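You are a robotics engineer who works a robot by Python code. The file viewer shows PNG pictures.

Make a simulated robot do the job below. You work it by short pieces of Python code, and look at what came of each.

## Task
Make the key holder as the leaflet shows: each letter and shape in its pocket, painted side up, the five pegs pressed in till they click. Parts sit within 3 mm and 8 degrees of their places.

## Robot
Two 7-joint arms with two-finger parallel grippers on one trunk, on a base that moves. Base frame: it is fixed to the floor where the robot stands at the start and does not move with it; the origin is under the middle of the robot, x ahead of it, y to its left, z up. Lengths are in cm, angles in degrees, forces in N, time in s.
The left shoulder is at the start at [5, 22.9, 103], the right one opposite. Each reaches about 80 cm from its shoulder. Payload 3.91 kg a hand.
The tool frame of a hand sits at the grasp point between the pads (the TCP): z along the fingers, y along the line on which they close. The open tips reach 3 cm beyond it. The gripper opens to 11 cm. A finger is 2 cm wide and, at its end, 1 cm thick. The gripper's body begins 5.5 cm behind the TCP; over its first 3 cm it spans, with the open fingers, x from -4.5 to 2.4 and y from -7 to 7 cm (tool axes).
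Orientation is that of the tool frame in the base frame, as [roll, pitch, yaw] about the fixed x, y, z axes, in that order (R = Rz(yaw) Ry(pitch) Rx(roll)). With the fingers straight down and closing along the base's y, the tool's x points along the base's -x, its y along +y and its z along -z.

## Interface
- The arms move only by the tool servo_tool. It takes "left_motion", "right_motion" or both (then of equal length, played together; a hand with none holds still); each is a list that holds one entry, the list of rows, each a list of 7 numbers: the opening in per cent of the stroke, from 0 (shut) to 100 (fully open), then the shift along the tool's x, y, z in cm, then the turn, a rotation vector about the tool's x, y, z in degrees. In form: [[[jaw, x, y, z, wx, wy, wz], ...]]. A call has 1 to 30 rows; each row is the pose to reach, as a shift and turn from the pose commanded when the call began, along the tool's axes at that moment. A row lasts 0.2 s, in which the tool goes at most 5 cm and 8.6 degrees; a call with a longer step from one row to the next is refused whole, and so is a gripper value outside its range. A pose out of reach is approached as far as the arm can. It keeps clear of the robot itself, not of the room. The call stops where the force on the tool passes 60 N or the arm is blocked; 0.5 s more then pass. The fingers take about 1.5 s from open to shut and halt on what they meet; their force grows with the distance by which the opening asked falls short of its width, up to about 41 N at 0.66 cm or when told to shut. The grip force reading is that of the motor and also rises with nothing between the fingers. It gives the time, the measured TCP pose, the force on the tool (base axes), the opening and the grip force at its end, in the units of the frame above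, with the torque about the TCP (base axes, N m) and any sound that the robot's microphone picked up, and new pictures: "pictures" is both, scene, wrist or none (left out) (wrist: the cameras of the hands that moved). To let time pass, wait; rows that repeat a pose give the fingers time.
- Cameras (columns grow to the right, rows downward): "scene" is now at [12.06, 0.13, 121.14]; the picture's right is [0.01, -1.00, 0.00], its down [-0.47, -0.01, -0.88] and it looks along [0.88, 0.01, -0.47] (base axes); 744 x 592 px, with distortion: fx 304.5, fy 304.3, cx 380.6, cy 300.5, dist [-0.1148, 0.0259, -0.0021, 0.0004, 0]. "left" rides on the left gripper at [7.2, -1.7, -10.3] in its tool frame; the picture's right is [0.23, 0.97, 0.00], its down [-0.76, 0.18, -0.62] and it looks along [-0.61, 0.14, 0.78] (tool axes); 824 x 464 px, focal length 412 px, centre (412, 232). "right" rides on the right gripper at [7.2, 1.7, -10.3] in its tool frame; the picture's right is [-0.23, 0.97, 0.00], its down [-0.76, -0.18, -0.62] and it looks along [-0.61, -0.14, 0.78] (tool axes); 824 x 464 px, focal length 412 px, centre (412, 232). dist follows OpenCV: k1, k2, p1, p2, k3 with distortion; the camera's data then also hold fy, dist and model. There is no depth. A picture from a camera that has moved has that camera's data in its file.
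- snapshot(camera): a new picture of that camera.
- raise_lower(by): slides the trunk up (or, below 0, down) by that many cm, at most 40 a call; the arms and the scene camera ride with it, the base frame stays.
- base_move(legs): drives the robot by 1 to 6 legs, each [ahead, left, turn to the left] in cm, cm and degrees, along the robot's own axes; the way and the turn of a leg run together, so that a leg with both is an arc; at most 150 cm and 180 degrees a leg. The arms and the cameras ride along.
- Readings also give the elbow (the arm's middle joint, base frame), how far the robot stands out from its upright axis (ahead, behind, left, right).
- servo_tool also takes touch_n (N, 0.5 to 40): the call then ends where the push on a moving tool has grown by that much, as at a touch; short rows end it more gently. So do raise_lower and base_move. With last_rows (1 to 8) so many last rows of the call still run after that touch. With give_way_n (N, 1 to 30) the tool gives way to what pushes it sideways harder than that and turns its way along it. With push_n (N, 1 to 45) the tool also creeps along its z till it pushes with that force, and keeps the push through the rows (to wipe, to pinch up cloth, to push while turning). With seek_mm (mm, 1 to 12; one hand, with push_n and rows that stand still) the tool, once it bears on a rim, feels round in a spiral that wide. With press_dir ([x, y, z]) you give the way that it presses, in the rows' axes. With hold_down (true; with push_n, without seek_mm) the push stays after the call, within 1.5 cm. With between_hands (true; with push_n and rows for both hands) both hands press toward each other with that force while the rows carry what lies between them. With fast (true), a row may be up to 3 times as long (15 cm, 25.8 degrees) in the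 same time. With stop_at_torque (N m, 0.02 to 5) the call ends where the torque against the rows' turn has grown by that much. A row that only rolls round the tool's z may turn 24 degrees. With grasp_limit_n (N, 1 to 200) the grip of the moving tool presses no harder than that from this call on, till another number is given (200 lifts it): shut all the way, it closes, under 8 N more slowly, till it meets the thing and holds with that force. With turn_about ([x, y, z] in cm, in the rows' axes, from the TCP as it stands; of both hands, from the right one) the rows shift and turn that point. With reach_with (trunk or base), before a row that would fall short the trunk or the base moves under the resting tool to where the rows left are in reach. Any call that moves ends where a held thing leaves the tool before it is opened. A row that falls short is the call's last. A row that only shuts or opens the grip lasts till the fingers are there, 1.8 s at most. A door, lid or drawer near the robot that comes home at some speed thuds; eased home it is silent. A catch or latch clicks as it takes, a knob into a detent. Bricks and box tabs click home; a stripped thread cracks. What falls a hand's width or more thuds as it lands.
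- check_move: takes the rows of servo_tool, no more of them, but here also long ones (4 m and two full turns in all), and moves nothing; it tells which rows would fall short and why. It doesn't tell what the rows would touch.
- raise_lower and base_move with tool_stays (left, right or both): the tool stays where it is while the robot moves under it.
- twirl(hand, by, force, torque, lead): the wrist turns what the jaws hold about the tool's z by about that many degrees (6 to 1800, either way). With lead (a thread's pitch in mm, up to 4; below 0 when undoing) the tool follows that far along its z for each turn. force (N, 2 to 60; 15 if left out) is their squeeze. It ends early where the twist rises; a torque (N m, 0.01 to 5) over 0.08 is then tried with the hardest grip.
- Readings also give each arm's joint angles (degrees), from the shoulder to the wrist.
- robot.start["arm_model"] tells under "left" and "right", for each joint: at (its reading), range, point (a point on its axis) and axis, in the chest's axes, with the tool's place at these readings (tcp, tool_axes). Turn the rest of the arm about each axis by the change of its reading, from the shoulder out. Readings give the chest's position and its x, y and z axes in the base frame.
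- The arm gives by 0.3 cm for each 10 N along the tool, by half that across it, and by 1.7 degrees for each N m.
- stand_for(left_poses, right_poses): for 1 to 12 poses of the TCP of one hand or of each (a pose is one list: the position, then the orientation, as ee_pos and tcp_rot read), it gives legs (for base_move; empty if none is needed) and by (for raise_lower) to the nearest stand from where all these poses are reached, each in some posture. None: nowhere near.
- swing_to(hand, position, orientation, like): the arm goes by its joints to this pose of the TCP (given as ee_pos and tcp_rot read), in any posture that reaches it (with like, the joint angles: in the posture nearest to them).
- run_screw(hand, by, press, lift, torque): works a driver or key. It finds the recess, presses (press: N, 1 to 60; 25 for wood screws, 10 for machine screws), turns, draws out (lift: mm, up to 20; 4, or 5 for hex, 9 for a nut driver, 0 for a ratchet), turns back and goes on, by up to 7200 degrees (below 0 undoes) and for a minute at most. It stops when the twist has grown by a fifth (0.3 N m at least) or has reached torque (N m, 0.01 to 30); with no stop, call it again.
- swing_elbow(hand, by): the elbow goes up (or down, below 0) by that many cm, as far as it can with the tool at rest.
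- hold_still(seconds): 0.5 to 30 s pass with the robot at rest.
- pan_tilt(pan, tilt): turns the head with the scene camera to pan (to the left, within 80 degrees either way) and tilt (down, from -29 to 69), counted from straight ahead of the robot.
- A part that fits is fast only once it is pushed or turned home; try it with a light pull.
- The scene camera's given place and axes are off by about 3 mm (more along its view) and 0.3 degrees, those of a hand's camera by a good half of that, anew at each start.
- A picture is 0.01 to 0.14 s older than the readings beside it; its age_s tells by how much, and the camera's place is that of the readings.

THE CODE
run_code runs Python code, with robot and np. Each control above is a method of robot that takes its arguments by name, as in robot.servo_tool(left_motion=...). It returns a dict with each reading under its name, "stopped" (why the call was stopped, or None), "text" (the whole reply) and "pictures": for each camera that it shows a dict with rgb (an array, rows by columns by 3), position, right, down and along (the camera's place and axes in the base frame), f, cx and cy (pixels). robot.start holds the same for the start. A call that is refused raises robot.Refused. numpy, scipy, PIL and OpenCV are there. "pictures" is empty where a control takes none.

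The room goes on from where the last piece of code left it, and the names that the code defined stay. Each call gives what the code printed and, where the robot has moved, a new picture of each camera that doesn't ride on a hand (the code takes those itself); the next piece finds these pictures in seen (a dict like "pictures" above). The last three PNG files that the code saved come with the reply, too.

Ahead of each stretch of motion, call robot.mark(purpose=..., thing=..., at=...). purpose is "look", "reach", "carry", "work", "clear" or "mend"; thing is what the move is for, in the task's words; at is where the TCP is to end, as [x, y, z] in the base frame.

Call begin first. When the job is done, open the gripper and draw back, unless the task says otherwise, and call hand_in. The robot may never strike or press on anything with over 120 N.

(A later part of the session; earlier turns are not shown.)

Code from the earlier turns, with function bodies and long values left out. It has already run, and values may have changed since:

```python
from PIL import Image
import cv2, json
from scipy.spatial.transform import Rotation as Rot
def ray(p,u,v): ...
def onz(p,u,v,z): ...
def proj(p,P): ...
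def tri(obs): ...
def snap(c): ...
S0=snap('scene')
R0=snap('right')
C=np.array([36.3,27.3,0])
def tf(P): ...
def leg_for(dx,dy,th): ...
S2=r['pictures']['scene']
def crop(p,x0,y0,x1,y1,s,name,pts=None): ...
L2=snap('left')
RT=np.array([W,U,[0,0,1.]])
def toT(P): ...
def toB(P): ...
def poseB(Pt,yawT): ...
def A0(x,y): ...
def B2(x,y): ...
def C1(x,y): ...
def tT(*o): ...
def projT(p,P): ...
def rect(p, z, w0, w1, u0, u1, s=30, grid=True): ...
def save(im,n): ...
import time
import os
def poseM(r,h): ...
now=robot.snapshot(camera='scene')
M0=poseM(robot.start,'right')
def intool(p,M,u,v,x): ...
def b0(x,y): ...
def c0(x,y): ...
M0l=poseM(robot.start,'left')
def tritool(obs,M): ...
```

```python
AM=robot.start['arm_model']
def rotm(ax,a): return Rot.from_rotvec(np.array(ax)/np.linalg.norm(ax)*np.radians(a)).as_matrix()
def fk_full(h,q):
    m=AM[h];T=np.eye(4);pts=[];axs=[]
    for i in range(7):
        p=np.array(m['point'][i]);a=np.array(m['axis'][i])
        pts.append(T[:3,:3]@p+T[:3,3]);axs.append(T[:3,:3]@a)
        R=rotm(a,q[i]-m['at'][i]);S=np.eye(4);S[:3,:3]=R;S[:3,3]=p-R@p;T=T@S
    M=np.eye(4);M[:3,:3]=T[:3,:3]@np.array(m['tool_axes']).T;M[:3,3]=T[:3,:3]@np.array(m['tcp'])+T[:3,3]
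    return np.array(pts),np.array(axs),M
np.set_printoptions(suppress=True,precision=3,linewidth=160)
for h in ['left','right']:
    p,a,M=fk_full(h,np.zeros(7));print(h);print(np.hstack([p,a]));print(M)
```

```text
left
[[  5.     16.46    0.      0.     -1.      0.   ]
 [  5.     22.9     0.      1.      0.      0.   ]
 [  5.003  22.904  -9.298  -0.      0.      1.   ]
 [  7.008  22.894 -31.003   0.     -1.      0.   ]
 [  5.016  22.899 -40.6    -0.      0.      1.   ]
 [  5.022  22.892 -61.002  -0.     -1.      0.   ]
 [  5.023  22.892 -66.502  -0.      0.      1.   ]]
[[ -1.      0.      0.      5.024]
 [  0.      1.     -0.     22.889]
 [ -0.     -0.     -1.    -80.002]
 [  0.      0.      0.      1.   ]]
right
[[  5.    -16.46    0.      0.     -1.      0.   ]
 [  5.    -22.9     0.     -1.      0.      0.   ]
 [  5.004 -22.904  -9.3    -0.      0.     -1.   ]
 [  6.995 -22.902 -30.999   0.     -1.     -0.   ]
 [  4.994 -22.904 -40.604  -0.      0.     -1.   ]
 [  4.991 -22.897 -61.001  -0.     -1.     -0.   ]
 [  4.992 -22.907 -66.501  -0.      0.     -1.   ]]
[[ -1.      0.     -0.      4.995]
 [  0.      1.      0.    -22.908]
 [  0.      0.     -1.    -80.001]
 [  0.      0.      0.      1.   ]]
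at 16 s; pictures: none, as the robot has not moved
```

```python
def Rx(a):
    a=np.radians(np.asarray(a,float));c,s=np.cos(a),np.sin(a);o=np.ones_like(a);z=0*o
    return np.stack([np.stack([o,z,z],-1),np.stack([z,c,-s],-1),np.stack([z,s,c],-1)],-2)
def Ry(a):
    a=np.radians(np.asarray(a,float));c,s=np.cos(a),np.sin(a);o=np.ones_like(a);z=0*o
    return np.stack([np.stack([c,z,s],-1),np.stack([z,o,z],-1),np.stack([-s,z,c],-1)],-2)
def Rz(a):
    a=np.radians(np.asarray(a,float));c,s=np.cos(a),np.sin(a);o=np.ones_like(a);z=0*o
    return np.stack([np.stack([c,-s,z],-1),np.stack([s,c,z],-1),np.stack([z,z,o],-1)],-2)
D0=np.diag([-1.,1,-1]);SG={'left':1,'right':-1}
LIM=np.array(AM['right']['range'])
def fk(h,q):
    s=SG[h];S=np.array([5,22.9*s,0]);R=Ry(-q[0])@Rx(s*q[1])@Rz(s*q[2]);E=S+R@[2,0,-31];R=R@Ry(-q[3]);Wr=E+R@[-2,0,-30]
    R=R@Rz(s*q[4])@Ry(-q[5])@Rz(s*q[6]);return S,E,Wr,Wr+R@[0,0,-19],R@D0
def wrap(a): return (np.asarray(a)+180)%360-180
def ik(h,p,Rt,psi):
    # p,Rt in chest frame; psi = elbow swivel, 0 = elbow up, + = toward the left seen from the shoulder
    s=SG[h];S=np.array([5,22.9*s,0]);Wr=p-Rt[:,2]*19;v=Wr-S;d=np.linalg.norm(v)
    l1=np.hypot(2,31);l2=np.hypot(2,30)
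    if d>l1+l2-0.02: return None
    bend=np.degrees(np.arccos((d*d-l1*l1-l2*l2)/(2*l1*l2)));q4=bend+np.degrees(np.arctan(2/31)+np.arctan(2/30))
    e0=np.array([2,0,-31.]);w0=e0+Ry(-q4)@[-2,0,-30];n0=w0/d;m0=e0-n0*(e0@n0);m0/=np.linalg.norm(m0)
    n=v/d;up=np.array([0,0,1.])-n*n[2];up/=np.linalg.norm(up);lf=np.cross(up,n)
    ps=np.radians(np.atleast_1d(psi));m=np.cos(ps)[:,None]*up+np.sin(ps)[:,None]*lf
    B0=np.stack([n0,m0,np.cross(n0,m0)],1);B=np.stack([np.broadcast_to(n,m.shape),m,np.cross(n,m)],2)
    R=B@B0.T;E=S+R@e0
    out=[]
    b=np.degrees(np.arcsin(np.clip(-R[:,1,2],-1,1)));a=np.degrees(np.arctan2(R[:,0,2],R[:,2,2]));c=np.degrees(np.arctan2(R[:,1,0],R[:,1,1]))
    Q=np.swapaxes(R@Ry(-q4),1,2)@(Rt@D0)
    be=np.degrees(np.arccos(np.clip(Q[:,2,2],-1,1)));al=np.degrees(np.arctan2(Q[:,1,2],Q[:,0,2]));ga=np.degrees(np.arctan2(Q[:,2,1],-Q[:,2,0]))
    for k in (0,1):
        A,B_,C_=(a,b,c) if k==0 else (a+180,180-b,c+180)
        for j in (0,1):
            x,y,z=(al,be,ga) if j==1 else (al+180,-be,ga+180)
            out.append(np.stack([wrap(-A),wrap(s*B_),wrap(s*C_),np.full_like(a,q4),wrap(s*x),wrap(-y),wrap(s*z)],1))
    return np.array(out),E,S,Wr   # branches: 0 (q2<90,q6>0) 1 (q2<90,q6<0) 2 (q2>90,q6>0) 3
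def jmargin(q): return np.minimum(q-LIM[:,0],LIM[:,1]-q).min(-1)
q=np.array(AM['right']['at']);S_,E_,W_,p_,R_=fk('right',q);print(E_,p_)
ps=np.arange(-180,180,1.);Q,E,_,_=ik('right',p_,R_,ps);i=np.argmin(np.linalg.norm(E-E_,axis=1));print(ps[i],Q[:,i])
def sbox(P,lo,hi):
    d=np.maximum(np.array(lo)-P,P-np.array(hi));return np.linalg.norm(np.maximum(d,0),axis=-1)+np.minimum(d.max(-1),0)
def seg2(X,a,b):
    a=np.array(a);b=np.array(b);t=np.clip(((X-a)@(b-a))/((b-a)@(b-a)),0,1);return np.linalg.norm(X-a-t[...,None]*(b-a),axis=-1)
PEGS=[(32.3,u) for u in (50.3,45,39.7,34.4,29.2)]
def obst(P,low=True):
    X=P[...,[0,2]];u=P[...,1];o={}
    o['wall']=49.0-P[...,0]
    o['sill']=sbox(P,[43.1,42.4,100.2],[60,300,103.4])
    d=np.maximum(seg2(X,(3.2,76.5),(18.3,102.7))-.3,0);o['leaf']=np.hypot(d,np.maximum(0,np.maximum(4.5-u,u-46.8)))
    d=np.minimum(seg2(X,(21.6,76.5),(18.3,102.7)),seg2(X,(12,76.5),(18.3,102.7)));o['prop']=np.hypot(d,np.maximum(0,np.maximum(12-u,u-39)))
    if low:
        o['table']=sbox(P,[0,0,70],[47,300,79.0])
        if PEGS: o['pegs']=np.min([sbox(P,[w-1.1,uu-1.1,76],[w+1.1,uu+1.1,82.6]) for w,uu in PEGS],0)
    return o
def boxpts(lo,hi,n):
    g=np.stack(np.meshgrid(*[np.linspace(lo[i],hi[i],n[i]) for i in range(3)],indexing='ij'),-1).reshape(-1,3);return g
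HP=[];HR=[]
def addp(P,r):
    for x in np.atleast_2d(P): HP.append(x);HR.append(r)
addp(boxpts([-4.0,-5.3,-9.9],[2.0,5.3,-5.8],[4,7,3]),.5)
addp([[0,0,-12.5]],4.5);addp([[0,0,-15.5]],3.8);addp([[0,0,-19]],5.2);addp([[8.0,1.85,-11.2]],2.6);addp([[5.5,1.2,-13]],1.5)
HP=np.array(HP);HR=np.array(HR)
def hand_clear(p,R,opening=5.,detail=False):
    P=p+HP@R.T;o={k:(v-HR).min() for k,v in obst(P).items()}
    F=np.vstack([boxpts([-1,s*(opening/2+.2),-5],[1,s*(opening/2+1.5),3],[2,2,5]) for s in(1,-1)]);of=obst(p+F@R.T)
    for k in of:
        if k!='table': o[k]=min(o[k],of[k].min())
    return o if detail else min(o.values())
def arm_clear(S,E,Wr):
    t=np.linspace(0,1,13)[None,:,None]
    P=np.concatenate([S+(E[:,None]-S)*t,E[:,None]+(Wr-E[:,None])*t[:,:-2]],1)
    r=np.concatenate([np.linspace(6.5,5.5,13),np.linspace(5.5,4.5,11)])
    return np.min([(v-r).min(1) for v in obst(P).values()],0)
PS=np.arange(-120,121,4.)
def solveT(h,stand,p,R,ps=PS):
    w,u,th,z=stand;Rs=Rz(th);c=np.array([w,u,z])
    r=ik(h,Rs.T@(p-c),Rs.T@R,ps)
    if r is None: return None
    Q,E,S,Wr=r;E=E@Rs.T+c
    return Q,jmargin(Q),arm_clear(Rs@S+c,E,Rs@Wr+c),E
def toolR(yaw,tilt): return Rz(yaw)@Ry(-tilt)@D0   # yaw 0: camera toward -w; tilt>0: wrist leans toward the camera side
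print(toolR(0,20))
```

```text
[ 18.591 -38.878  22.913] [ 38.26  -16.351   0.72 ]
-51.0 [[ 152.343   33.634 -130.634  107.71   -42.826   80.901 -128.775]
 [ 152.343   33.634 -130.634  107.71   137.174  -80.901   51.225]
 [ -27.657  146.366   49.366  107.71   -42.826   80.901 -128.775]
 [ -27.657  146.366   49.366  107.71   137.174  -80.901   51.225]]
[[-0.94   0.     0.342]
 [ 0.     1.     0.   ]
 [-0.342  0.    -0.94 ]]
at 16 s; pictures: none, as the robot has not moved
```

```python
ZG=80.0
def tcp_for(w,u,R,ztip=77.1): return np.array([w,u,ztip])-3*R[:,2]
picks={'heart1':(42.3,6,30,12),'heart2':(38.2,69.7,-3,12),'house':(41.8,29,5,12),'A2':(41.8,16.5,-10,10),'A1':(26.9,14.2,166,0),'R1':(32.5,7.5,-50,0),'R2':(41.5,42.8,3,15),'O':(41.5,36.5,0,12),'D':(40.7,48.2,-24,18),'L1':(35.2,22.4,5,0),'L2':(38.5,62.6,-14,12),'C':(30.4,67.7,0,0),'E':(30.2,61.2,63,0),'star1':(33.6,15.3,0,0),'star2':(40.5,57,0,15),'peg5':(32.3,29.2,0,0),
'pHL':(20.5,83.2,0,0),'pD':(14,83.6,90,18),'pHR':(20.5,53.8,0,0),'pR':(14,53.5,-90,0),'pSR':(7,53.3,0,0),'pSL':(7,83.7,0,0)}
def best(stand,p,R,br=(0,)):
    r=solveT('right',stand,p,R)
    if r is None: return None
    Q,jm,cl,E=r
    sc=np.max([np.minimum(cl,jm[b]/2) for b in br],0);i=np.argmax(sc);return sc[i],PS[i],Q[0,i]
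for th,w0 in [(55,-29)]:
  for z in (110,116,122,128):
    print('th',th,'z',z,'u=',list(range(15,80,10)))
    for k,(w,u,yaw,tilt) in picks.items():
        R=toolR(yaw,tilt);p=tcp_for(w,u,R);hc=hand_clear(p,R)
        row=[]
        for uc in range(15,80,10):
            b=best((w0,uc,th,z),p,R);row.append('  -- ' if b is None else '%5.1f'%b[0])
        print('%7s hand %4.1f |'%(k,hc),' '.join(row))
```

```text
th 55 z 110 u= [15, 25, 35, 45, 55, 65, 75]
 heart1 hand  1.7 |   7.6   8.4   7.4   4.3   --    --    -- 
 heart2 hand  4.4 |   --    --    --    5.2   3.9   8.9   9.2
  house hand  4.1 |   4.0   4.8   6.4   8.0   7.8   6.3   1.3
     A2 hand  3.4 |   4.5   6.8   8.5   7.9   5.9  -1.8   -- 
     A1 hand  1.3 |   1.5   2.4   2.5   2.7   2.3   0.5   -- 
     R1 hand  6.4 |   4.9   6.1   5.7   5.3   2.6   --    -- 
     R2 hand  2.3 |   2.1   3.7   3.8   5.3   5.7   6.1   5.7
      O hand  3.5 |   3.6   3.6   5.2   5.5   5.8   5.7   5.2
      D hand  1.9 |   --    3.0   4.1   3.3   7.8   8.0   7.3
     L1 hand  1.9 |   4.4   5.5   7.3   7.5   6.8   4.6   -- 
     L2 hand  4.0 |   --    --    5.0   5.1   3.5   8.7   8.4
      C hand  6.4 |   --    --    6.4   4.5   4.8   9.8  11.3
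      E hand  6.0 |   --   -1.1   5.1   6.3   8.8  11.4  11.2
  star1 hand  3.2 |   4.5   6.3   6.8   6.5   5.3   1.0   -- 
  star2 hand  3.3 |   --   -0.9   3.7   5.8   8.6   8.0   7.3
   peg5 hand  0.1 |   4.4   3.2   5.2   6.0   6.0   5.5   3.4
    pHL hand  6.4 |   --    --    --    6.6   7.2   7.6   6.1
     pD hand  5.4 |   --    --   -0.8   6.0   6.4   5.4   2.8
    pHR hand  2.6 |  -1.3  -0.3  -0.3   3.0   5.6   7.2   7.8
     pR hand  1.7 |  -0.5  -0.8  -1.5  -0.9   2.5   1.5   4.5
    pSR hand  0.7 |   4.2   3.4   1.9   0.2  -3.2  -4.4  -0.6
    pSL hand  6.4 |   --    --    7.1   9.1   9.8  10.5   2.7
th 55 z 116 u= [15, 25, 35, 45, 55, 65, 75]
 heart1 hand  1.7 |   7.1   8.0   8.0   4.6   --    --    -- 
 heart2 hand  4.4 |   --    --    --    6.0   6.6   8.9   9.4
  house hand  4.1 |   6.6   6.3   6.2   7.6   8.3   7.0   0.4
     A2 hand  3.4 |   6.4   6.7   7.8   8.2   6.6   --    -- 
     A1 hand  1.3 |   1.4   2.9   3.1   3.0   2.6   0.7   -- 
     R1 hand  6.4 |   4.4   6.4   6.4   5.8   1.7   --    -- 
     R2 hand  2.3 |   2.5   5.5   5.5   5.5   5.7   6.2   5.7
      O hand  3.5 |   5.4   6.8   6.1   5.2   5.1   5.8   5.3
      D hand  1.9 |   --    3.6   5.8   5.6   7.7   7.9   7.3
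     L1 hand  1.9 |   6.4   5.6   7.0   8.1   7.6   5.2   -- 
     L2 hand  4.0 |   --    --    4.6   6.2   6.2   8.6   8.5
      C hand  6.4 |   --    --    7.1   6.0   6.7   9.9  11.4
      E hand  6.0 |   --    --    5.7   6.5   8.4  11.4  11.6
  star1 hand  3.2 |   4.9   6.1   7.4   7.2   5.9   0.9   -- 
  star2 hand  3.3 |   --    --    5.2   5.7   8.5   8.1   7.4
   peg5 hand  0.1 |   5.8   4.8   5.2   6.4   6.7   6.1   3.8
    pHL hand  6.4 |   --    --    --    8.5  10.1  10.4  10.0
     pD hand  5.4 |   --    --    0.5   6.8   8.2   8.2   7.3
    pHR hand  2.6 |  -1.4   0.3   0.7   3.0   5.8   7.0   7.6
     pR hand  1.7 |  -0.2  -0.5  -1.1  -0.8   3.6   4.3   6.4
    pSR hand  0.7 |   4.3   3.6   2.0   0.9   0.7  -0.3   2.9
    pSL hand  6.4 |   --    --    --   11.0  11.2  12.8   5.9
th 55 z 122 u= [15, 25, 35, 45, 55, 65, 75]
 heart1 hand  1.7 |   6.3   6.7   5.2   3.0   --    --    -- 
 heart2 hand  4.4 |   --    --    --    8.4   6.8   9.0   9.4
  house hand  4.1 |   7.4   8.0   7.2   6.7   6.1   6.1   -- 
     A2 hand  3.4 |   8.2   7.4   6.8   6.2   5.9   --    -- 
     A1 hand  1.3 |   2.5   2.5   3.2   3.2   2.6   0.3   -- 
     R1 hand  6.4 |   5.7   4.7   6.6   4.0   1.4   --    -- 
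     R2 hand  2.3 |   --    5.6   5.6   5.6   5.8   5.8   5.8
      O hand  3.5 |   5.3   7.6   7.7   6.9   4.8   4.6   5.5
      D hand  1.9 |   --    2.9   6.0   6.0   7.5   7.8   7.4
     L1 hand  1.9 |   7.7   6.8   6.4   6.7   7.1   4.7   -- 
     L2 hand  4.0 |   --    --    2.5   7.4   6.4   8.4   8.6
      C hand  6.4 |   --    --    4.6   7.4   8.7   9.9  11.5
      E hand  6.0 |   --    --    6.5   7.1   8.8  11.5  12.0
  star1 hand  3.2 |   6.4   5.4   6.2   7.0   5.5   --    -- 
  star2 hand  3.3 |   --    --    5.3   5.7   8.4   8.1   7.5
   peg5 hand  0.1 |   6.3   6.1   5.1   5.6   6.0   6.0   3.4
    pHL hand  6.4 |   --    --    --   10.8  12.1  13.2  13.9
     pD hand  5.4 |   --    --    3.3   5.8  10.9  10.6  10.8
    pHR hand  2.6 |  -2.0   0.9   1.2   3.4   5.8   6.8   7.4
     pR hand  1.7 |   0.0  -0.2  -0.7   0.1   3.5   5.1   3.9
    pSR hand  0.7 |   4.7   3.8   2.5   1.6   4.4   4.6   5.8
    pSL hand  6.4 |   --    --    --   12.2  13.0  14.1  10.2
th 55 z 128 u= [15, 25, 35, 45, 55, 65, 75]
 heart1 hand  1.7 |   5.8   8.5   7.3   --    --    --    -- 
 heart2 hand  4.4 |   --    --    --    8.5   7.0   8.8   9.3
  house hand  4.1 |   7.2   8.6   8.7   8.3   5.6   5.4   -- 
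     A2 hand  3.4 |   8.9   8.9   8.7   4.9   --    --    -- 
     A1 hand  1.3 |   3.1   2.5   2.3   2.5   2.0   --    -- 
     R1 hand  6.4 |   6.5   6.2   5.7   4.8   --    --    -- 
     R2 hand  2.3 |   --    5.7   5.6   5.7   5.8   5.8   5.8
      O hand  3.5 |   --    7.6   7.6   7.3   6.9   5.9   3.7
      D hand  1.9 |   --    --    6.1   6.2   7.2   7.6   7.5
     L1 hand  1.9 |   7.9   8.1   7.9   5.3   6.9   --    -- 
     L2 hand  4.0 |   --    --    --    8.7   6.6   8.1   8.5
      C hand  6.4 |   --    --    --    8.3   9.5  10.5  11.7
      E hand  6.0 |   --    --    5.5   8.2   9.7  11.7  12.1
  star1 hand  3.2 |   7.5   7.1   6.6   4.0   5.1   --    -- 
  star2 hand  3.3 |   --    --    3.8   6.0   8.2   8.1   7.5
   peg5 hand  0.1 |   6.3   6.7   6.4   6.0   4.6   5.5   -- 
    pHL hand  6.4 |   --    --    --    --   14.2  15.7  17.4
     pD hand  5.4 |   --    --    --    2.7  12.0  13.0  10.0
    pHR hand  2.6 |   --    0.9   1.1   3.9   5.6   6.5   7.1
     pR hand  1.7 |   1.6   0.3   0.0   0.1   3.5   5.7   3.8
    pSR hand  0.7 |   5.0   4.4   3.2   2.5   4.8   5.7   4.9
    pSL hand  6.4 |   --    --    --   13.9  14.5  15.9  15.1
at 16 s; pictures: none, as the robot has not moved
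```

```python
def best2(stand,p,R,b,sgn):
    r=solveT('right',stand,p,R)
    if r is None: return None
    Q,jm,cl,E=r
    sc=np.minimum(cl,jm[b]/2);sc=np.where(PS*sgn>0,sc,-99);i=np.argmax(sc);return sc[i],PS[i],Q[b,i]
sts=[(-28,uc,th,z) for th in (50,65,80) for uc,z in ((44,116),(50,116),(50,122),(56,120))]
for b,sgn in ((1,-1),(0,-1),(1,1)):
    print('branch',b,'side',sgn,sts)
    for k,(w,u,yaw,tilt) in picks.items():
        R=toolR(yaw,tilt);p=tcp_for(w,u,R);row=[]
        for st in sts:
            x=best2(st,p,R,b,sgn);row.append('  -- ' if x is None else '%5.1f'%x[0])
        x=best2(sts[1],p,R,b,sgn)
        print('%7s|'%k,' '.join(row),'' if x is None else (x[1],x[2].round(0)))
```

```text
-1.9  -1.6  -0.3  -1.3   1.5   2.5   2.8   2.7  -2.3 (np.float64(-60.0), array([ 107.,   68., -145.,  116.,   76.,  -52.,  100.]))
     pR|  -1.5  -2.2  -1.2  -0.9  -3.1  -1.5  -1.0   0.7   2.1   2.6   2.3   1.5 (np.float64(-60.0), array([ 105.,   65., -147.,  127.,   66.,  -52., -153.]))
    pSR|   1.3   0.5   1.2   4.0  -0.3  -0.2   3.8   1.6  -0.6  -2.1   3.2   1.5 (np.float64(-64.0), array([  96.,   60., -141.,  137.,   54.,  -58.,  135.]))
    pSL|  10.6  10.6  12.5  12.6  10.4  11.0  13.2  13.5  10.6  11.6  14.6  14.2 (np.float64(-60.0), array([  92.,   10., -126.,   79.,  100.,  -56.,  115.]))
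branch 0 side -1 [(-28, 44, 50, 116), (-28, 50, 50, 116), (-28, 50, 50, 122), (-28, 56, 50, 120), (-28, 44, 65, 116), (-28, 50, 65, 116), (-28, 50, 65, 122), (-28, 56, 65, 120), (-28, 44, 80, 116), (-28, 50, 80, 116), (-28, 50, 80, 122), (-28, 56, 80, 120)]
 heart1|   5.6   1.7   --    --   -2.0   --    --    --    --    --    --    --  (np.float64(-4.0), array([  19.,   86., -105.,   27.,    9.,   56.,  106.]))
 heart2|   4.7   6.8   7.0   6.7   6.4   6.3   6.4   6.4   6.2   4.9   6.4   5.6 (np.float64(-52.0), array([  92.,   37., -133.,   63.,  -81.,   51., -100.]))
  house|   2.4   2.2   5.9   2.3   5.6  -2.4   0.4  -0.7  -3.2  -3.4  -1.1  -1.8 (np.float64(-36.0), array([ 162.,   77.,  143.,   81.,  -67.,   29., -154.]))
     A2|   4.8   4.0   3.8   2.2  -2.4  -2.6   0.1  -0.2  -3.3  -3.1  -0.0   --  (np.float64(-4.0), array([140.,  72., 136.,  67.,  -2.,  28., 164.]))
     A1|   2.2  -4.0  -2.3  -3.9  -4.3  -4.4  -3.9  -4.4  -4.4  -4.5  -4.1  -4.2 (np.float64(-4.0), array([178.,  67.,  96.,  91., -10.,  22., -14.]))
     R1|   1.9  -3.4  -0.3  -0.5  -4.2  -3.8  -1.2  -1.3  -4.3  -3.6   --    --  (np.float64(-80.0), array([ -70.,   58.,   55.,   65.,  -92.,   69., -133.]))
     R2|   5.6   4.1   5.7   5.1   2.7   4.9   4.9   4.7  -1.0  -2.9  -0.3  -2.0 (np.float64(-64.0), array([  91.,   83., -124.,   88., -104.,   48., -119.]))
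      O|   4.5   2.7   6.5   4.0   6.2   1.4   5.8   2.3  -2.7  -3.1  -0.4  -2.1 (np.float64(-68.0), array([ -37.,   87.,    6.,   85., -101.,   52., -130.]))
      D|   5.9   5.5   6.1   5.8   5.8   2.3   6.1   3.8   5.8   2.7   5.5  -1.1 (np.float64(-60.0), array([  95.,   70., -132.,   87., -108.,   55.,  -78.]))
     L1|   4.5   6.4   2.0   6.8  -3.3  -3.7  -0.6  -2.0  -4.0  -3.9  -1.4  -2.0 (np.float64(-4.0), array([143.,  65., 134.,  82.,  -8.,  28., 159.]))
     L2|   5.6   6.3   6.3   6.3   5.9   6.0   6.1   6.2   4.8   4.0   6.1   5.9 (np.float64(-56.0), array([  93.,   49., -131.,   74.,  -90.,   53.,  -87.]))
      C|   5.6   6.7   7.8   7.8   7.2   7.0   9.0   8.7   6.1   3.1   8.9   5.0 (np.float64(-56.0), array([  95.,   43., -132.,   77.,  -76.,   54., -102.]))
      E|   4.3   4.3   3.7   3.2   5.8   5.0   5.9   3.4   3.0   4.8   3.7   8.9 (np.float64(-64.0), array([  92.,   57., -124.,   88.,  -88.,   57., -163.]))
  star1|   4.7   5.5   6.2   2.3  -3.8  -4.0  -3.0  -1.9  -4.2  -3.9  -1.7  -1.5 (np.float64(-4.0), array([159.,  71., 116.,  77.,  -7.,  31., 155.]))
  star2|   5.6   5.7   5.7   5.8   5.4   5.6   5.7   5.9   4.5   5.5   5.2   5.3 (np.float64(-60.0), array([  92.,   61., -128.,   81., -100.,   50., -101.]))
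   peg5|   0.7   5.3   3.2   3.0  -0.9  -3.9  -1.3  -2.8  -4.2  -4.4  -2.3  -3.4 (np.float64(-20.0), array([ 155.,   66.,  136.,   95.,  -48.,   25., -157.]))
    pHL|   8.3   9.2  11.2  10.9   8.8   9.6  11.9  12.3   9.1   9.4  13.5  13.4 (np.float64(-56.0), array([  90.,   16., -128.,   60.,  -69.,   58.,  -92.]))
     pD|   4.5   8.1   9.3  10.0   8.0   8.1  11.1  10.0   8.2   8.1  12.3  12.2 (np.float64(-60.0), array([  92.,   26., -128.,   87.,  -96.,   37., -153.]))
    pHR|  -1.0  -1.7  -0.7  -1.9  -1.6  -0.3  -1.3   1.5   2.8   2.5   2.7  -2.3 (np.float64(-60.0), array([ 107.,   68., -145.,  116., -104.,   52.,  -80.]))
     pR|  -1.5  -2.2  -1.2  -0.9  -3.1  -1.5  -1.0   0.7   2.1   1.2   1.5   1.5 (np.float64(-60.0), array([ 105.,   65., -147.,  127., -114.,   52.,   27.]))
    pSR|   1.3   0.5   1.2   4.0  -0.3  -0.2   3.8   1.6  -0.6  -2.1   3.2   1.5 (np.float64(-64.0), array([  96.,   60., -141.,  137., -126.,   58.,  -45.]))
    pSL|  10.6  10.6  12.5  12.6  10.4  11.0  13.2  13.5  10.6  11.6  14.6  14.2 (np.float64(-60.0), array([  92.,   10., -126.,   79.,  -80.,   56.,  -65.]))
branch 1 side 1 [(-28, 44, 50, 116), (-28, 50, 50, 116), (-28, 50, 50, 122), (-28, 56, 50, 120), (-28, 44, 65, 116), (-28, 50, 65, 116), (-28, 50, 65, 122), (-28, 56, 65, 120), (-28, 44, 80, 116), (-28, 50, 80, 116), (-28, 50, 80, 122), (-28, 56, 80, 120)]
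 heart1|   5.3   1.2   --    --    5.0   --    --    --    --    --    --    --  (np.float64(8.0), array([  47.,   85., -145.,   27., -158.,  -56.,  -77.]))
 heart2|   6.7   6.0   7.1   7.0   9.3   9.3   9.4   9.4  10.1  10.0  10.0   9.8 (np.float64(52.0), array([  91.,  -11.,  132.,   63., -116.,  -43.,   11.]))
  house|   7.2   7.7   7.0   7.0   9.4   9.5   9.4   9.5   8.7   7.7   6.8   7.3 (np.float64(48.0), array([ 99.,  34., 130.,  81., -93., -42., -72.]))
     A2|   8.0   7.8   6.0   4.6   8.8   8.7   4.7   6.2   7.0   3.9   5.9   --  (np.float64(44.0), array([  99.,   53.,  131.,   67., -110.,  -43.,  -54.]))
     A1|   3.1   3.0   3.1   2.7   3.5   3.3   3.2   2.7   3.5   2.8   2.8   1.2 (np.float64(52.0), array([ 103.,   51.,  122.,   91., -100.,  -48.,  107.]))
     R1|   6.3   5.5   3.6   0.4   6.5   4.9   4.8  -0.9   4.0   0.5   --    --  (np.float64(32.0), array([ 118.,   70.,  123.,   65., -135.,  -45.,  -13.]))
     R2|   4.8   5.6   5.7   5.7   5.6   5.8   5.6   5.9   5.8   6.2   5.8   5.9 (np.float64(48.0), array([ 99.,  14., 134.,  88., -86., -36., -60.]))
      O|   5.4   5.0   5.0   4.7   5.2   5.3   4.6   5.2   4.8   4.7   4.5   4.6 (np.float64(40.0), array([103.,  27., 136.,  85., -98., -33., -59.]))
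      D|   5.3   7.1   6.9   7.9   7.4   8.2   7.9   8.3   8.2   8.2   8.3   7.8 (np.float64(52.0), array([ 96.,   2., 133.,  87., -96., -30., -12.]))
     L1|   7.6   8.0   6.7   6.8   9.1   8.8   9.0   8.2   8.9   7.2   8.3   6.1 (np.float64(40.0), array([ 106.,   45.,  130.,   82., -117.,  -42.,  -66.]))
     L2|   6.4   7.2   8.0   8.2   9.0   9.0   9.2   9.4   9.6   9.4   9.4   9.1 (np.float64(52.0), array([  94.,   -9.,  133.,   74., -111.,  -40.,    8.]))
      C|   3.8   4.3   4.8   5.7   8.3   8.8   9.4  10.3  12.6  12.6  12.7  12.8 (np.float64(48.0), array([  97.,  -14.,  137.,   77., -111.,  -49.,   -2.]))
      E|   4.2   4.8   5.7   7.2   8.8  10.3  10.4  11.8  12.7  12.7  12.9  12.5 (np.float64(48.0), array([ 100.,  -11.,  137.,   88., -105.,  -46.,  -79.]))
  star1|   7.5   7.0   6.0   5.2   7.9   7.3   7.4   5.9   7.2   4.2   5.6   1.8 (np.float64(32.0), array([ 115.,   58.,  127.,   77., -129.,  -40.,  -62.]))
  star2|   7.2   7.7   7.8   7.8   8.8   8.7   8.6   8.4   8.7   8.3   8.3   7.9 (np.float64(60.0), array([ 91.,  -7., 126.,  81., -90., -41., -27.]))
   peg5|   6.0   6.6   5.9   6.4   7.5   7.5   7.8   7.5   7.6   7.5   7.7   7.1 (np.float64(36.0), array([ 110.,   36.,  133.,   95., -111.,  -36.,  -63.]))
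    pHL|   1.3  -0.9   0.4  -1.4   3.4   2.7   3.0   2.7   7.1   6.9   7.3   7.8 (np.float64(36.0), array([  97.,  -25.,  149.,   60., -132.,  -49.,   34.]))
     pD|  -4.5  -5.4  -4.1  -4.2  -0.9  -1.4  -0.6  -0.4   3.4   3.8   4.0   4.6 (np.float64(36.0), array([106., -34., 155.,  87., -85., -35., -97.]))
    pHR|   0.6   2.5   2.9   4.7   5.0   5.9   5.8   6.5   6.0   6.7   6.5   7.1 (np.float64(48.0), array([104., -17., 142., 116., -81., -42., -47.]))
     pR|  -3.4  -1.4  -0.5   2.0   2.2   4.3   4.0   6.0   4.0   2.6   7.2   5.7 (np.float64(44.0), array([107., -23., 150., 127., -67., -39.,  33.]))
    pSR|  -8.1  -5.8  -4.9  -2.3  -2.8  -0.6  -1.1   1.6  -0.6  -2.1   2.6   1.3 (np.float64(44.0), array([107., -35., 157., 137., -52., -43., -60.]))
    pSL|  -7.0  -8.9  -7.3  -8.9  -4.2  -4.8  -4.1  -4.8  -0.5  -0.9   0.1  -1.0 (np.float64(28.0), array([ 109.,  -38.,  165.,   79., -133.,  -37.,   43.]))
at 16 s; pictures: none, as the robot has not moved
```

```python
PS=np.arange(0,121,4.)
picks.update({'pD':(14,83.6,90,18),'pHL':(20.5,83.2,-45,12),'pR':(14,53.5,90,0),'pA':(14,58.2,90,10),'pHouse':(20,59.3,-135,12),'pL':(14,63.7,180,12)})
def best2(stand,p,R,b):
    r=solveT('right',stand,p,R,PS)
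    if r is None: return None
    Q,jm,cl,E=r
    sc=np.minimum(cl,jm[b]/2);i=np.argmax(sc);return sc[i],PS[i],Q[b,i]
for z in (114,122):
    sts=[(-28,uc,th,z) for th in (80,90,100) for uc in (36,42,48,54,60)]
    print(z,[s[1:3] for s in sts])
    for k,(w,u,yaw,tilt) in picks.items():
        R=toolR(yaw,tilt);p=tcp_for(w,u,R);row=[]
        for st in sts:
            x=best2(st,p,R,1);row.append('  -- ' if x is None else '%5.1f'%x[0])
        x=best2(sts[7],p,R,1)
        print('%7s|'%k,' '.join(row),'' if x is None else (int(x[1]),x[2].round(0).astype(int).tolist()))
```

```text
114 [(36, 80), (42, 80), (48, 80), (54, 80), (60, 80), (36, 90), (42, 90), (48, 90), (54, 90), (60, 90), (36, 100), (42, 100), (48, 100), (54, 100), (60, 100)]
 heart1|   3.1   0.1   --    --    --    0.0   --    --    --    --    --    --    --    --    --  
 heart2|   9.9  10.1  10.1   9.9   9.6  10.0  10.1  10.0   9.7   9.3  10.1  10.0   9.8   9.5   9.1 (120, [54, 14, 94, 93, -52, -85, -13])
  house|   9.3   9.1   7.8   7.1   5.9   8.4   7.5   6.1   5.3   2.8   6.2   4.7   3.8   1.8   --  (64, [97, 88, 114, 74, -86, -58, -81])
     A2|   8.5   7.0   3.5   1.3   --    5.3   2.5   0.7   --    --    1.6  -0.2   --    --    --  (76, [-63, 69, -97, 44, -88, -65, -56])
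     A1|   3.6   3.6   2.5   1.8  -1.4   3.4   2.8   1.2  -1.0   --    1.6   0.3  -1.4  -4.2   --  (80, [-63, 72, -98, 69, -88, -71, 106])
     R1|   6.7   3.6   0.9   --    --    2.2   0.6  -2.8   --    --   -0.2  -2.5   --    --    --  (80, [-72, 47, -92, 18, -98, -74, -10])
     R2|   5.6   5.7   6.3   6.0   5.6   5.6   6.0   6.2   5.8   4.5   5.7   6.2   4.9  -2.9   4.7 (120, [39, 42, 124, 93, -42, -88, -57])
      O|   5.4   5.1   4.8   4.7   4.5   5.0   4.6   4.9   3.8   3.8   4.6   4.2   4.0   4.0   4.3 (120, [30, 50, 134, 85, -45, -89, -58])
      D|   7.2   8.1   8.4   7.9   7.4   7.8   8.5   8.1   7.6   7.2   8.2   8.3   7.9   6.3   5.8 (120, [46, 31, 114, 99, -47, -80, -21])
     L1|   9.1   8.9   7.2   4.5   2.2   8.4   5.9   3.3   1.4  -1.8   3.4   2.1   0.5  -1.8   --  (72, [-53, 83, -103, 68, -95, -66, -78])
     L2|   9.6   9.6   9.5   9.2   8.7   9.7   9.5   9.3   8.9   8.4   9.6   9.4   9.1   8.7   8.2 (120, [52, 18, 100, 97, -52, -85, -12])
      C|  12.6  12.6  12.6  12.6  12.1  13.2  13.1  12.8  12.3  11.8  13.1  12.9  12.5  12.1  11.5 (104, [66, 12, 104, 103, -65, -88, -28])
      E|  11.8  12.8  12.8  12.2  11.7  12.8  12.9  12.5  11.9  11.3  13.1  12.7  12.1  11.6  10.4 (104, [65, 17, 109, 108, -64, -88, -103])
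  star1|   8.1   7.3   3.6   1.7   --    5.3   3.1   0.7  -1.8   --    1.3  -0.0  -1.9   --    --  (80, [-61, 70, -101, 55, -91, -72, -73])
  star2|   8.7   8.7   8.4   8.0   7.5   8.8   8.6   8.2   7.7   7.3   8.7   8.4   8.0   7.5   6.0 (120, [49, 25, 107, 98, -46, -85, -36])
   peg5|   7.4   7.4   7.4   7.1   6.0   7.1   7.0   6.6   5.3   3.8   6.0  -6.7   4.0   3.0   0.8 (60, [143, 84, 72, 88, -98, -56, -80])
    pHL|   8.1   5.8   5.1   4.9   5.9  10.5   9.4   8.9   8.9   9.7  13.9  12.8  12.8  13.2  11.1 (56, [99, -5, 129, 98, -107, -43, 55])
     pD|   3.6   3.4   3.5   4.4   5.6   6.9   6.8   7.0   8.3   5.0  10.7  10.6  10.5   6.9   4.5 (56, [100, -7, 133, 119, -58, -58, -125])
    pHR|   4.9   5.8   6.5   6.8   7.6   5.5   6.3   6.9   7.4   7.7   6.0   6.7   7.2   7.5   7.3 (88, [77, 22, 123, 130, -63, -77, -69])
     pR|   5.7   3.5   1.6   1.2   2.3   4.7   2.5   1.6   2.2   4.2   4.0   2.7   2.8   4.3   6.6 (8, [163, 59, 102, 141, -17, -22, 112])
    pSR|   0.3  -1.2  -3.3  -3.7  -2.3   0.1  -2.5  -3.5  -2.7  -0.2  -1.0  -2.6  -2.4  -0.5   2.7 (0, [176, 68, 94, 151, 0, -39, -179])
    pSL|   0.9  -0.3  -1.2  -1.0  -0.9   4.0   2.9   2.7   2.5   2.9   7.3   6.6   6.5   6.4   2.2 (48, [107, -18, 140, 115, -87, -43, -1])
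     pA|   5.6   4.0   2.0   1.4   2.3   5.3   2.9   1.8   2.2   4.1   4.6   3.0   2.9   4.2   6.8 (4, [165, 60, 103, 140, -32, -26, 126])
 pHouse|   9.0  10.2  11.7  10.5   9.6  12.8  13.8  11.6  10.3  10.2  13.4  13.5  11.8  11.3  11.9 (68, [93, 19, 123, 121, -87, -58, 89])
     pL|   2.6   7.4   9.1   6.7   5.4   7.1  10.7   7.8   6.1   5.8  11.1   9.7   7.7   6.8   7.3 (0, [146, 51, 131, 128, -132, -7, 156])
122 [(36, 80), (42, 80), (48, 80), (54, 80), (60, 80), (36, 90), (42, 90), (48, 90), (54, 90), (60, 90), (36, 100), (42, 100), (48, 100), (54, 100), (60, 100)]
 heart1|   6.0   --    --    --    --    --    --    --    --    --    --    --    --    --    --  
 heart2|   9.6   9.9  10.0   9.9   9.6   9.8  10.0   9.9   9.7   9.4   9.9  10.0   9.8   9.5   9.2 (120, [48, 14, 101, 83, -47, -75, -9])
  house|   9.1   9.1   8.4   7.9   6.8   8.9   8.1   7.6   6.6   2.6   8.1   7.1   5.5   2.4   --  (52, [-51, 82, -85, 63, -93, -45, -79])
     A2|   8.5   8.6   7.1   --    --    8.6   6.8   2.7   --    --    5.6   2.4   --    --    --  (56, [-60, 55, -78, 21, -112, -54, -44])
     A1|   3.7   1.1   3.1   1.8  -1.5   3.5   3.0   1.9  -0.4   --    2.6   1.7  -0.3   --    --  (72, [-59, 64, -92, 58, -93, -60, 111])
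     R1|   7.0   5.5   2.1   --    --    5.3   2.5   --    --    --    2.4   --    --    --    --  
     R2|   5.6   5.6   5.7   5.9   5.7   5.6   5.7   5.4   4.4   4.5   5.0   4.8   4.7   4.8   5.0 (116, [35, 41, 135, 83, -39, -76, -57])
      O|   5.3   5.0   4.7   4.3   0.7   4.9   4.4   4.1   4.0   4.1   4.5   4.3   4.2   4.3   4.6 (40, [151, 87, 84, 75, -95, -34, -76])
      D|   6.8   7.8   8.2   8.0   7.5   7.6   8.1   8.1   7.7   5.6   7.7   8.2   6.0   2.5   5.8 (120, [41, 28, 122, 89, -42, -69, -18])
     L1|   9.8   9.5   4.9   7.0   3.7   9.0   8.2   6.6   3.9   --    7.1   5.4   3.3   --    --  (64, [-49, 74, -96, 57, -100, -56, -74])
     L2|   9.5   9.5   9.4   9.2   8.8   9.5   9.5   9.3   9.0   8.5   9.5   9.4   9.1   8.7   6.4 (120, [46, 17, 107, 87, -47, -75, -8])
      C|  12.6  12.6  12.7  12.7  12.6  13.2  13.2  13.1  12.8  12.3  13.2  13.1  12.9  12.5   9.6 (120, [48, 8, 103, 93, -48, -88, -17])
      E|  11.6  12.8  12.9  12.8  12.3  12.6  13.0  12.9  12.5  11.1  12.9  13.1  12.4   9.8   9.6 (120, [47, 12, 110, 98, -47, -89, -92])
  star1|   8.5   7.8   6.4   3.4   --    7.6   6.2   3.6   --    --    5.1   3.0   --    --    --  (68, [-59, 61, -90, 40, -102, -61, -66])
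  star2|   8.4   8.7   8.4   8.1   7.6   8.6   8.5   8.2   7.8   7.4   8.6   8.4   8.0   5.7   5.6 (120, [44, 23, 115, 88, -40, -74, -33])
   peg5|   8.0   8.0   7.8   5.8   6.5   7.8   7.6   7.1   6.2   4.6  -3.4   6.2   5.5   3.7   1.1 (56, [-26, 87, -111, 78, -97, -48, -78])
    pHL|  10.1   7.1   5.8   5.7   5.8  11.6  10.0   9.2   8.8   9.0  14.8  13.2  12.1  12.1  12.1 (64, [84, -5, 128, 88, -96, -44, 55])
     pD|   4.5   4.0   3.5   4.1   4.9   7.6   6.7   6.7   6.9   7.4  10.8  10.3  10.0   9.8   9.6 (68, [82, -10, 131, 109, -46, -62, -121])
    pHR|   4.7   5.6   6.3   6.9   7.2   5.3   6.1   6.6   6.8   6.0   5.8   6.3   5.8   6.0   6.2 (100, [61, 16, 132, 119, -49, -78, -60])
     pR|   4.7   5.8   7.1   7.1   4.2   6.7   7.0   7.1   4.6   5.0   6.8   6.7   5.2   5.2   4.4 (116, [53, -2, 133, 129, -35, -87, -144])
    pSR|   0.3   1.1   1.9   2.9   1.7   2.8   3.2   3.1   3.9  -6.9   5.0   4.0   4.2   5.7   7.2 (120, [54, -14, 141, 137, -24, -86, -54])
    pSL|   2.5   0.9   0.2  -0.7  -0.5   4.8   3.5   3.2   2.7   2.5   8.0   7.0   6.2   5.7   5.6 (52, [92, -17, 140, 105, -76, -42, -4])
     pA|   4.9   5.8   7.1   7.4   4.8   7.2   7.6   7.7   5.2   5.6   7.4   7.4   5.8   6.1   6.3 (116, [53, -4, 131, 129, -29, -94, -141])
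 pHouse|   9.0  10.0  10.7  11.7  12.9  12.3  12.8  13.6  13.0  13.3  12.9  13.5  12.6  13.7  14.4 (104, [59, 4, 119, 111, -63, -82, 100])
     pL|   3.3   6.9   7.6   8.9  10.3   7.0   9.9  10.5  10.8  11.2   9.1  11.7  11.6  12.2  12.6 (96, [65, -2, 124, 118, -58, -84, 142])
at 16 s; pictures: none, as the robot has not moved
```

```python
PS=np.arange(-20,141,2.)
picks.update({'pA1':(20.2,71.6,-19,0),'pR1':(20.2,67.3,-90,0),'pL1':(20.2,77,0,0),'pHR':(20.5,53.8,180,12),'pHL':(20.5,83.2,-135,12)})
def window(stand,p,R,b=1,cmin=2.5,jmin=3):
    r=solveT('right',stand,p,R,PS)
    if r is None: return '   --   '
    Q,jm,cl,E=r;ok=(cl>cmin)&(jm[b]>jmin)
    if not ok.any(): return '  none  '
    runs=np.split(np.where(ok)[0],np.where(np.diff(np.where(ok)[0])>1)[0]+1);x=max(runs,key=len)
    return '%3d..%3d'%(PS[x[0]],PS[x[-1]])
sts=[(-28.5,uc,th,z) for th in (66,72,78) for uc in (40,46) for z in (116,122)]
print([s[1:] for s in sts])
for k,(w,u,yaw,tilt) in picks.items():
    R=toolR(yaw,tilt);p=tcp_for(w,u,R)
    print('%7s %4.1f|'%(k,hand_clear(p,R)),' | '.join(window(st,p,R) for st in sts))
```

```text
[(40, 66, 116), (40, 66, 122), (46, 66, 116), (46, 66, 122), (40, 72, 116), (40, 72, 122), (46, 72, 116), (46, 72, 122), (40, 78, 116), (40, 78, 122), (46, 78, 116), (46, 78, 122)]
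 heart1  1.7|  32.. 52 |  10.. 44 |   none   |    --    |  48.. 60 |  12.. 74 |    --    |    --    |  56.. 62 |    --    |    --    |    --   
 heart2  4.4|  38..140 |  42..140 |  38..140 |  42..140 |  38..140 |  42..140 |  34..140 |  42..140 |  34..140 |  42..140 |  30..140 |  42..140
  house  4.1|   2.. 78 |  30.. 84 |   2.. 82 |   0.. 88 |   2.. 80 |   0.. 86 |  10.. 86 |   8.. 92 |  12.. 82 |  10.. 88 |  22.. 88 |  22.. 50
     A2  3.4|   6.. 78 |   6.. 90 |  16.. 78 |  12.. 24 |  18.. 78 |  18.. 40 |  32.. 78 |  30.. 30 |  34.. 78 |  34.. 36 |  50.. 56 |  38.. 60
     A1  1.3|  18.. 78 |  18.. 80 |  28.. 80 |  28.. 70 |  30.. 82 |  30.. 70 |  42.. 80 |  44.. 50 |  44.. 82 |  44.. 54 |  58.. 66 |  54.. 62
     R1  6.4|  26.. 80 |  26.. 46 |  40.. 78 |  36.. 42 |  42.. 80 |   none   |  58.. 62 |  44.. 70 |  60.. 60 |  50.. 68 |  66.. 74 |  50.. 78
     R2  2.3|  22.. 76 |  40.. 78 |   2..120 |  38..100 |   4.. 92 |  38.. 88 |   2..132 |  30..114 |   2..114 |  26.. 98 |   0..140 |  -6..126
      O  3.5|   6.. 74 |  38.. 78 |   4.. 90 |  32.. 90 |   4.. 80 |  30.. 84 |   2..104 |   2.. 96 |   4.. 88 |   2.. 88 |  10..124 |   6..104
      D  1.9|  32..126 |  42..116 |  26..140 |  42..140 |  26..136 |  42..128 |  16..140 |  40..140 |  18..140 |  40..136 |  14..140 |  34..140
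     L1  1.9|  10.. 80 |   8.. 88 |  10.. 80 |  10.. 90 |  12.. 80 |  10.. 88 |  22.. 80 |  20.. 92 |  24.. 80 |  24.. 90 |  36.. 80 |  36.. 46
     L2  4.0|  38..140 |  42..140 |  36..140 |  42..140 |  34..140 |  42..140 |  32..140 |  42..140 |  30..140 |  42..140 |  24..140 |  40..140
      C  6.4|  38..140 |  42..140 |  38..140 |  42..140 |  36..140 |  42..140 |  34..140 |  42..140 |  34..140 |  42..140 |  28..140 |  40..140
      E  6.0|  38..140 |  42..140 |  34..140 |  42..140 |  34..140 |  42..140 |  30..140 |  40..140 |  28..140 |  40..140 |  18..140 |  38..140
  star1  3.2|  12.. 80 |  10.. 90 |  22.. 80 |  20.. 52 |  24.. 80 |  24.. 92 |  36.. 80 |  38.. 42 |  38.. 80 |  40.. 46 |  54.. 62 |  48.. 60
  star2  3.3|  36..140 |  42..138 |  32..140 |  42..140 |  32..140 |  42..140 |  24..140 |  40..140 |  24..140 |  40..140 |   8..140 |  38..140
   peg5  0.1|   6.. 74 |   6.. 78 |   8.. 80 |   6.. 84 |   6.. 76 |   6.. 82 |  12.. 84 |  10.. 88 |  14.. 80 |  12.. 84 |  24.. 88 |  22.. 90
    pHL  5.8|    --    |    --    |  52..118 |   none   |   none   |    --    |  40..134 |  44..122 |  66..104 |   none   |  38..140 |  42..136
     pD  5.4|   none   |   none   |   none   |   none   |   none   |  44.. 48 |   none   |  46.. 48 |  44.. 54 |  44.. 60 |  44.. 54 |  46.. 60
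    pHR  4.1|  38.. 92 |  44..118 |  34..126 |  46..138 |  32..124 |  44..126 |  22..126 |  44..140 |  22..124 |  44..134 |   4..126 |  42..140
     pR -2.5|  50.. 50 |  52.. 54 |  50.. 62 |  56.. 68 |  48.. 62 |  54.. 66 |  46.. 80 |  60.. 84 |  44.. 80 |  56.. 82 |  50..104 |  64..104
    pSR  0.7|   none   |   none   |   none   |   none   |   none   |   none   |   none   |   none   |   none   |   none   |   none   |  78.. 78
    pSL  6.4|   none   |   none   |   none   |   none   |   none   |   none   |   none   |   none   |   none   |   none   |   none   |   none  
     pA -1.2|   none   |  52.. 52 |  50.. 60 |  56.. 64 |  48.. 60 |  54.. 64 |  48.. 78 |  60.. 80 |  46.. 76 |  56.. 80 |  48.. 98 |  64..100
 pHouse  5.8|  42.. 66 |  44.. 72 |  40.. 74 |  46.. 82 |  38.. 84 |  44.. 98 |  36..104 |  46..140 |  36..132 |  44..140 |  30..132 |  44..140
     pL  5.8|   none   |   none   |  44.. 56 |  48.. 60 |  42.. 60 |  46.. 66 |  42.. 70 |  48.. 74 |  40.. 76 |  46.. 84 |  38.. 90 |  50.. 94
    pA1  6.4|  42.. 50 |  44.. 56 |  44.. 52 |  44.. 58 |  42.. 62 |  44.. 70 |  42.. 64 |  44.. 72 |  40.. 80 |  44.. 94 |  38.. 84 |  44.. 92
    pR1  6.4|  44.. 50 |  44.. 56 |  44.. 56 |  46.. 60 |  42.. 64 |  44.. 70 |  40.. 70 |  46.. 76 |  38.. 82 |  44.. 92 |  36.. 92 |  46..100
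    pL1  6.4|  42.. 52 |  42.. 64 |  42.. 50 |  44.. 56 |  40.. 66 |  42.. 80 |  42.. 62 |  44.. 70 |  40.. 86 |  42..140 |  40.. 80 |  44.. 92
at 16 s; pictures: none, as the robot has not moved
```

```python
def fkT(stand,q,h='right'):
    w,u,th,z=stand;Rs=Rz(th);c=np.array([w,u,z]);S,E,Wr,p,R=fk(h,q)
    return Rs@S+c,Rs@E+c,Rs@Wr+c,Rs@p+c,Rs@R
def qclear(stand,q,op=5):
    S,E,Wr,p,R=fkT(stand,q);return arm_clear(S,E[None],Wr)[0],hand_clear(p,R,op)
def qfor(stand,p,R,psi,b=1): return solveT('right',stand,p,R,np.array([psi]))[0][b,0]
st=(-28.5,40.5,70,118)
q0=np.array([-27.8,146.3,49.6,107.7,-42.9,81.0,-128.6])
for b in (0,1):
  for P,yaw in [((22,68,100),0),((22,68,100),60),((22,68,100),-60),((22,68,100),170)]:
    q1=qfor(st,np.array(P,float),toolR(yaw,0),55,b)
    pa=fkT(st,q0)[3];pb=np.array(P,float);dev=[];cl=[];zz=[]
    for t in np.linspace(0,1,21):
        q=q0+(q1-q0)*t;S,E,Wr,p,R=fkT(st,q);dev.append(seg2(p[None],pa,pb)[0]);cl.append(min(qclear(st,q,11)));zz.append(p[2])
    print(b,P,yaw,q1.round(0),'dev %.1f clear %.1f zmin %.1f zmax %.1f'%(max(dev),min(cl),min(zz),max(zz)))
print(fkT(st,q0)[3])
```

```text
0 (22, 68, 100) 0 [ 119.  -21.  124.  103.   66.   64. -178.] dev 62.9 clear 0.0 zmin 93.2 zmax 149.0
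0 (22, 68, 100) 60 [119. -21. 124. 103.  66.  64. 122.] dev 62.9 clear 0.0 zmin 93.2 zmax 149.0
0 (22, 68, 100) -60 [ 119.  -21.  124.  103.   66.   64. -118.] dev 62.9 clear 0.0 zmin 93.2 zmax 149.0
0 (22, 68, 100) 170 [119. -21. 124. 103.  66.  64.  12.] dev 62.9 clear 0.1 zmin 93.2 zmax 149.0
1 (22, 68, 100) 0 [ 119.  -21.  124.  103. -114.  -64.    2.] dev 76.2 clear 0.6 zmin 91.5 zmax 164.3
1 (22, 68, 100) 60 [ 119.  -21.  124.  103. -114.  -64.  -58.] dev 76.2 clear 0.6 zmin 91.5 zmax 164.3
1 (22, 68, 100) -60 [ 119.  -21.  124.  103. -114.  -64.   62.] dev 76.2 clear 0.6 zmin 91.5 zmax 164.3
1 (22, 68, 100) 170 [ 119.  -21.  124.  103. -114.  -64. -168.] dev 76.2 clear 0.6 zmin 91.5 zmax 164.3
[ -0.091  70.862 118.733]
at 16 s; pictures: none, as the robot has not moved
```

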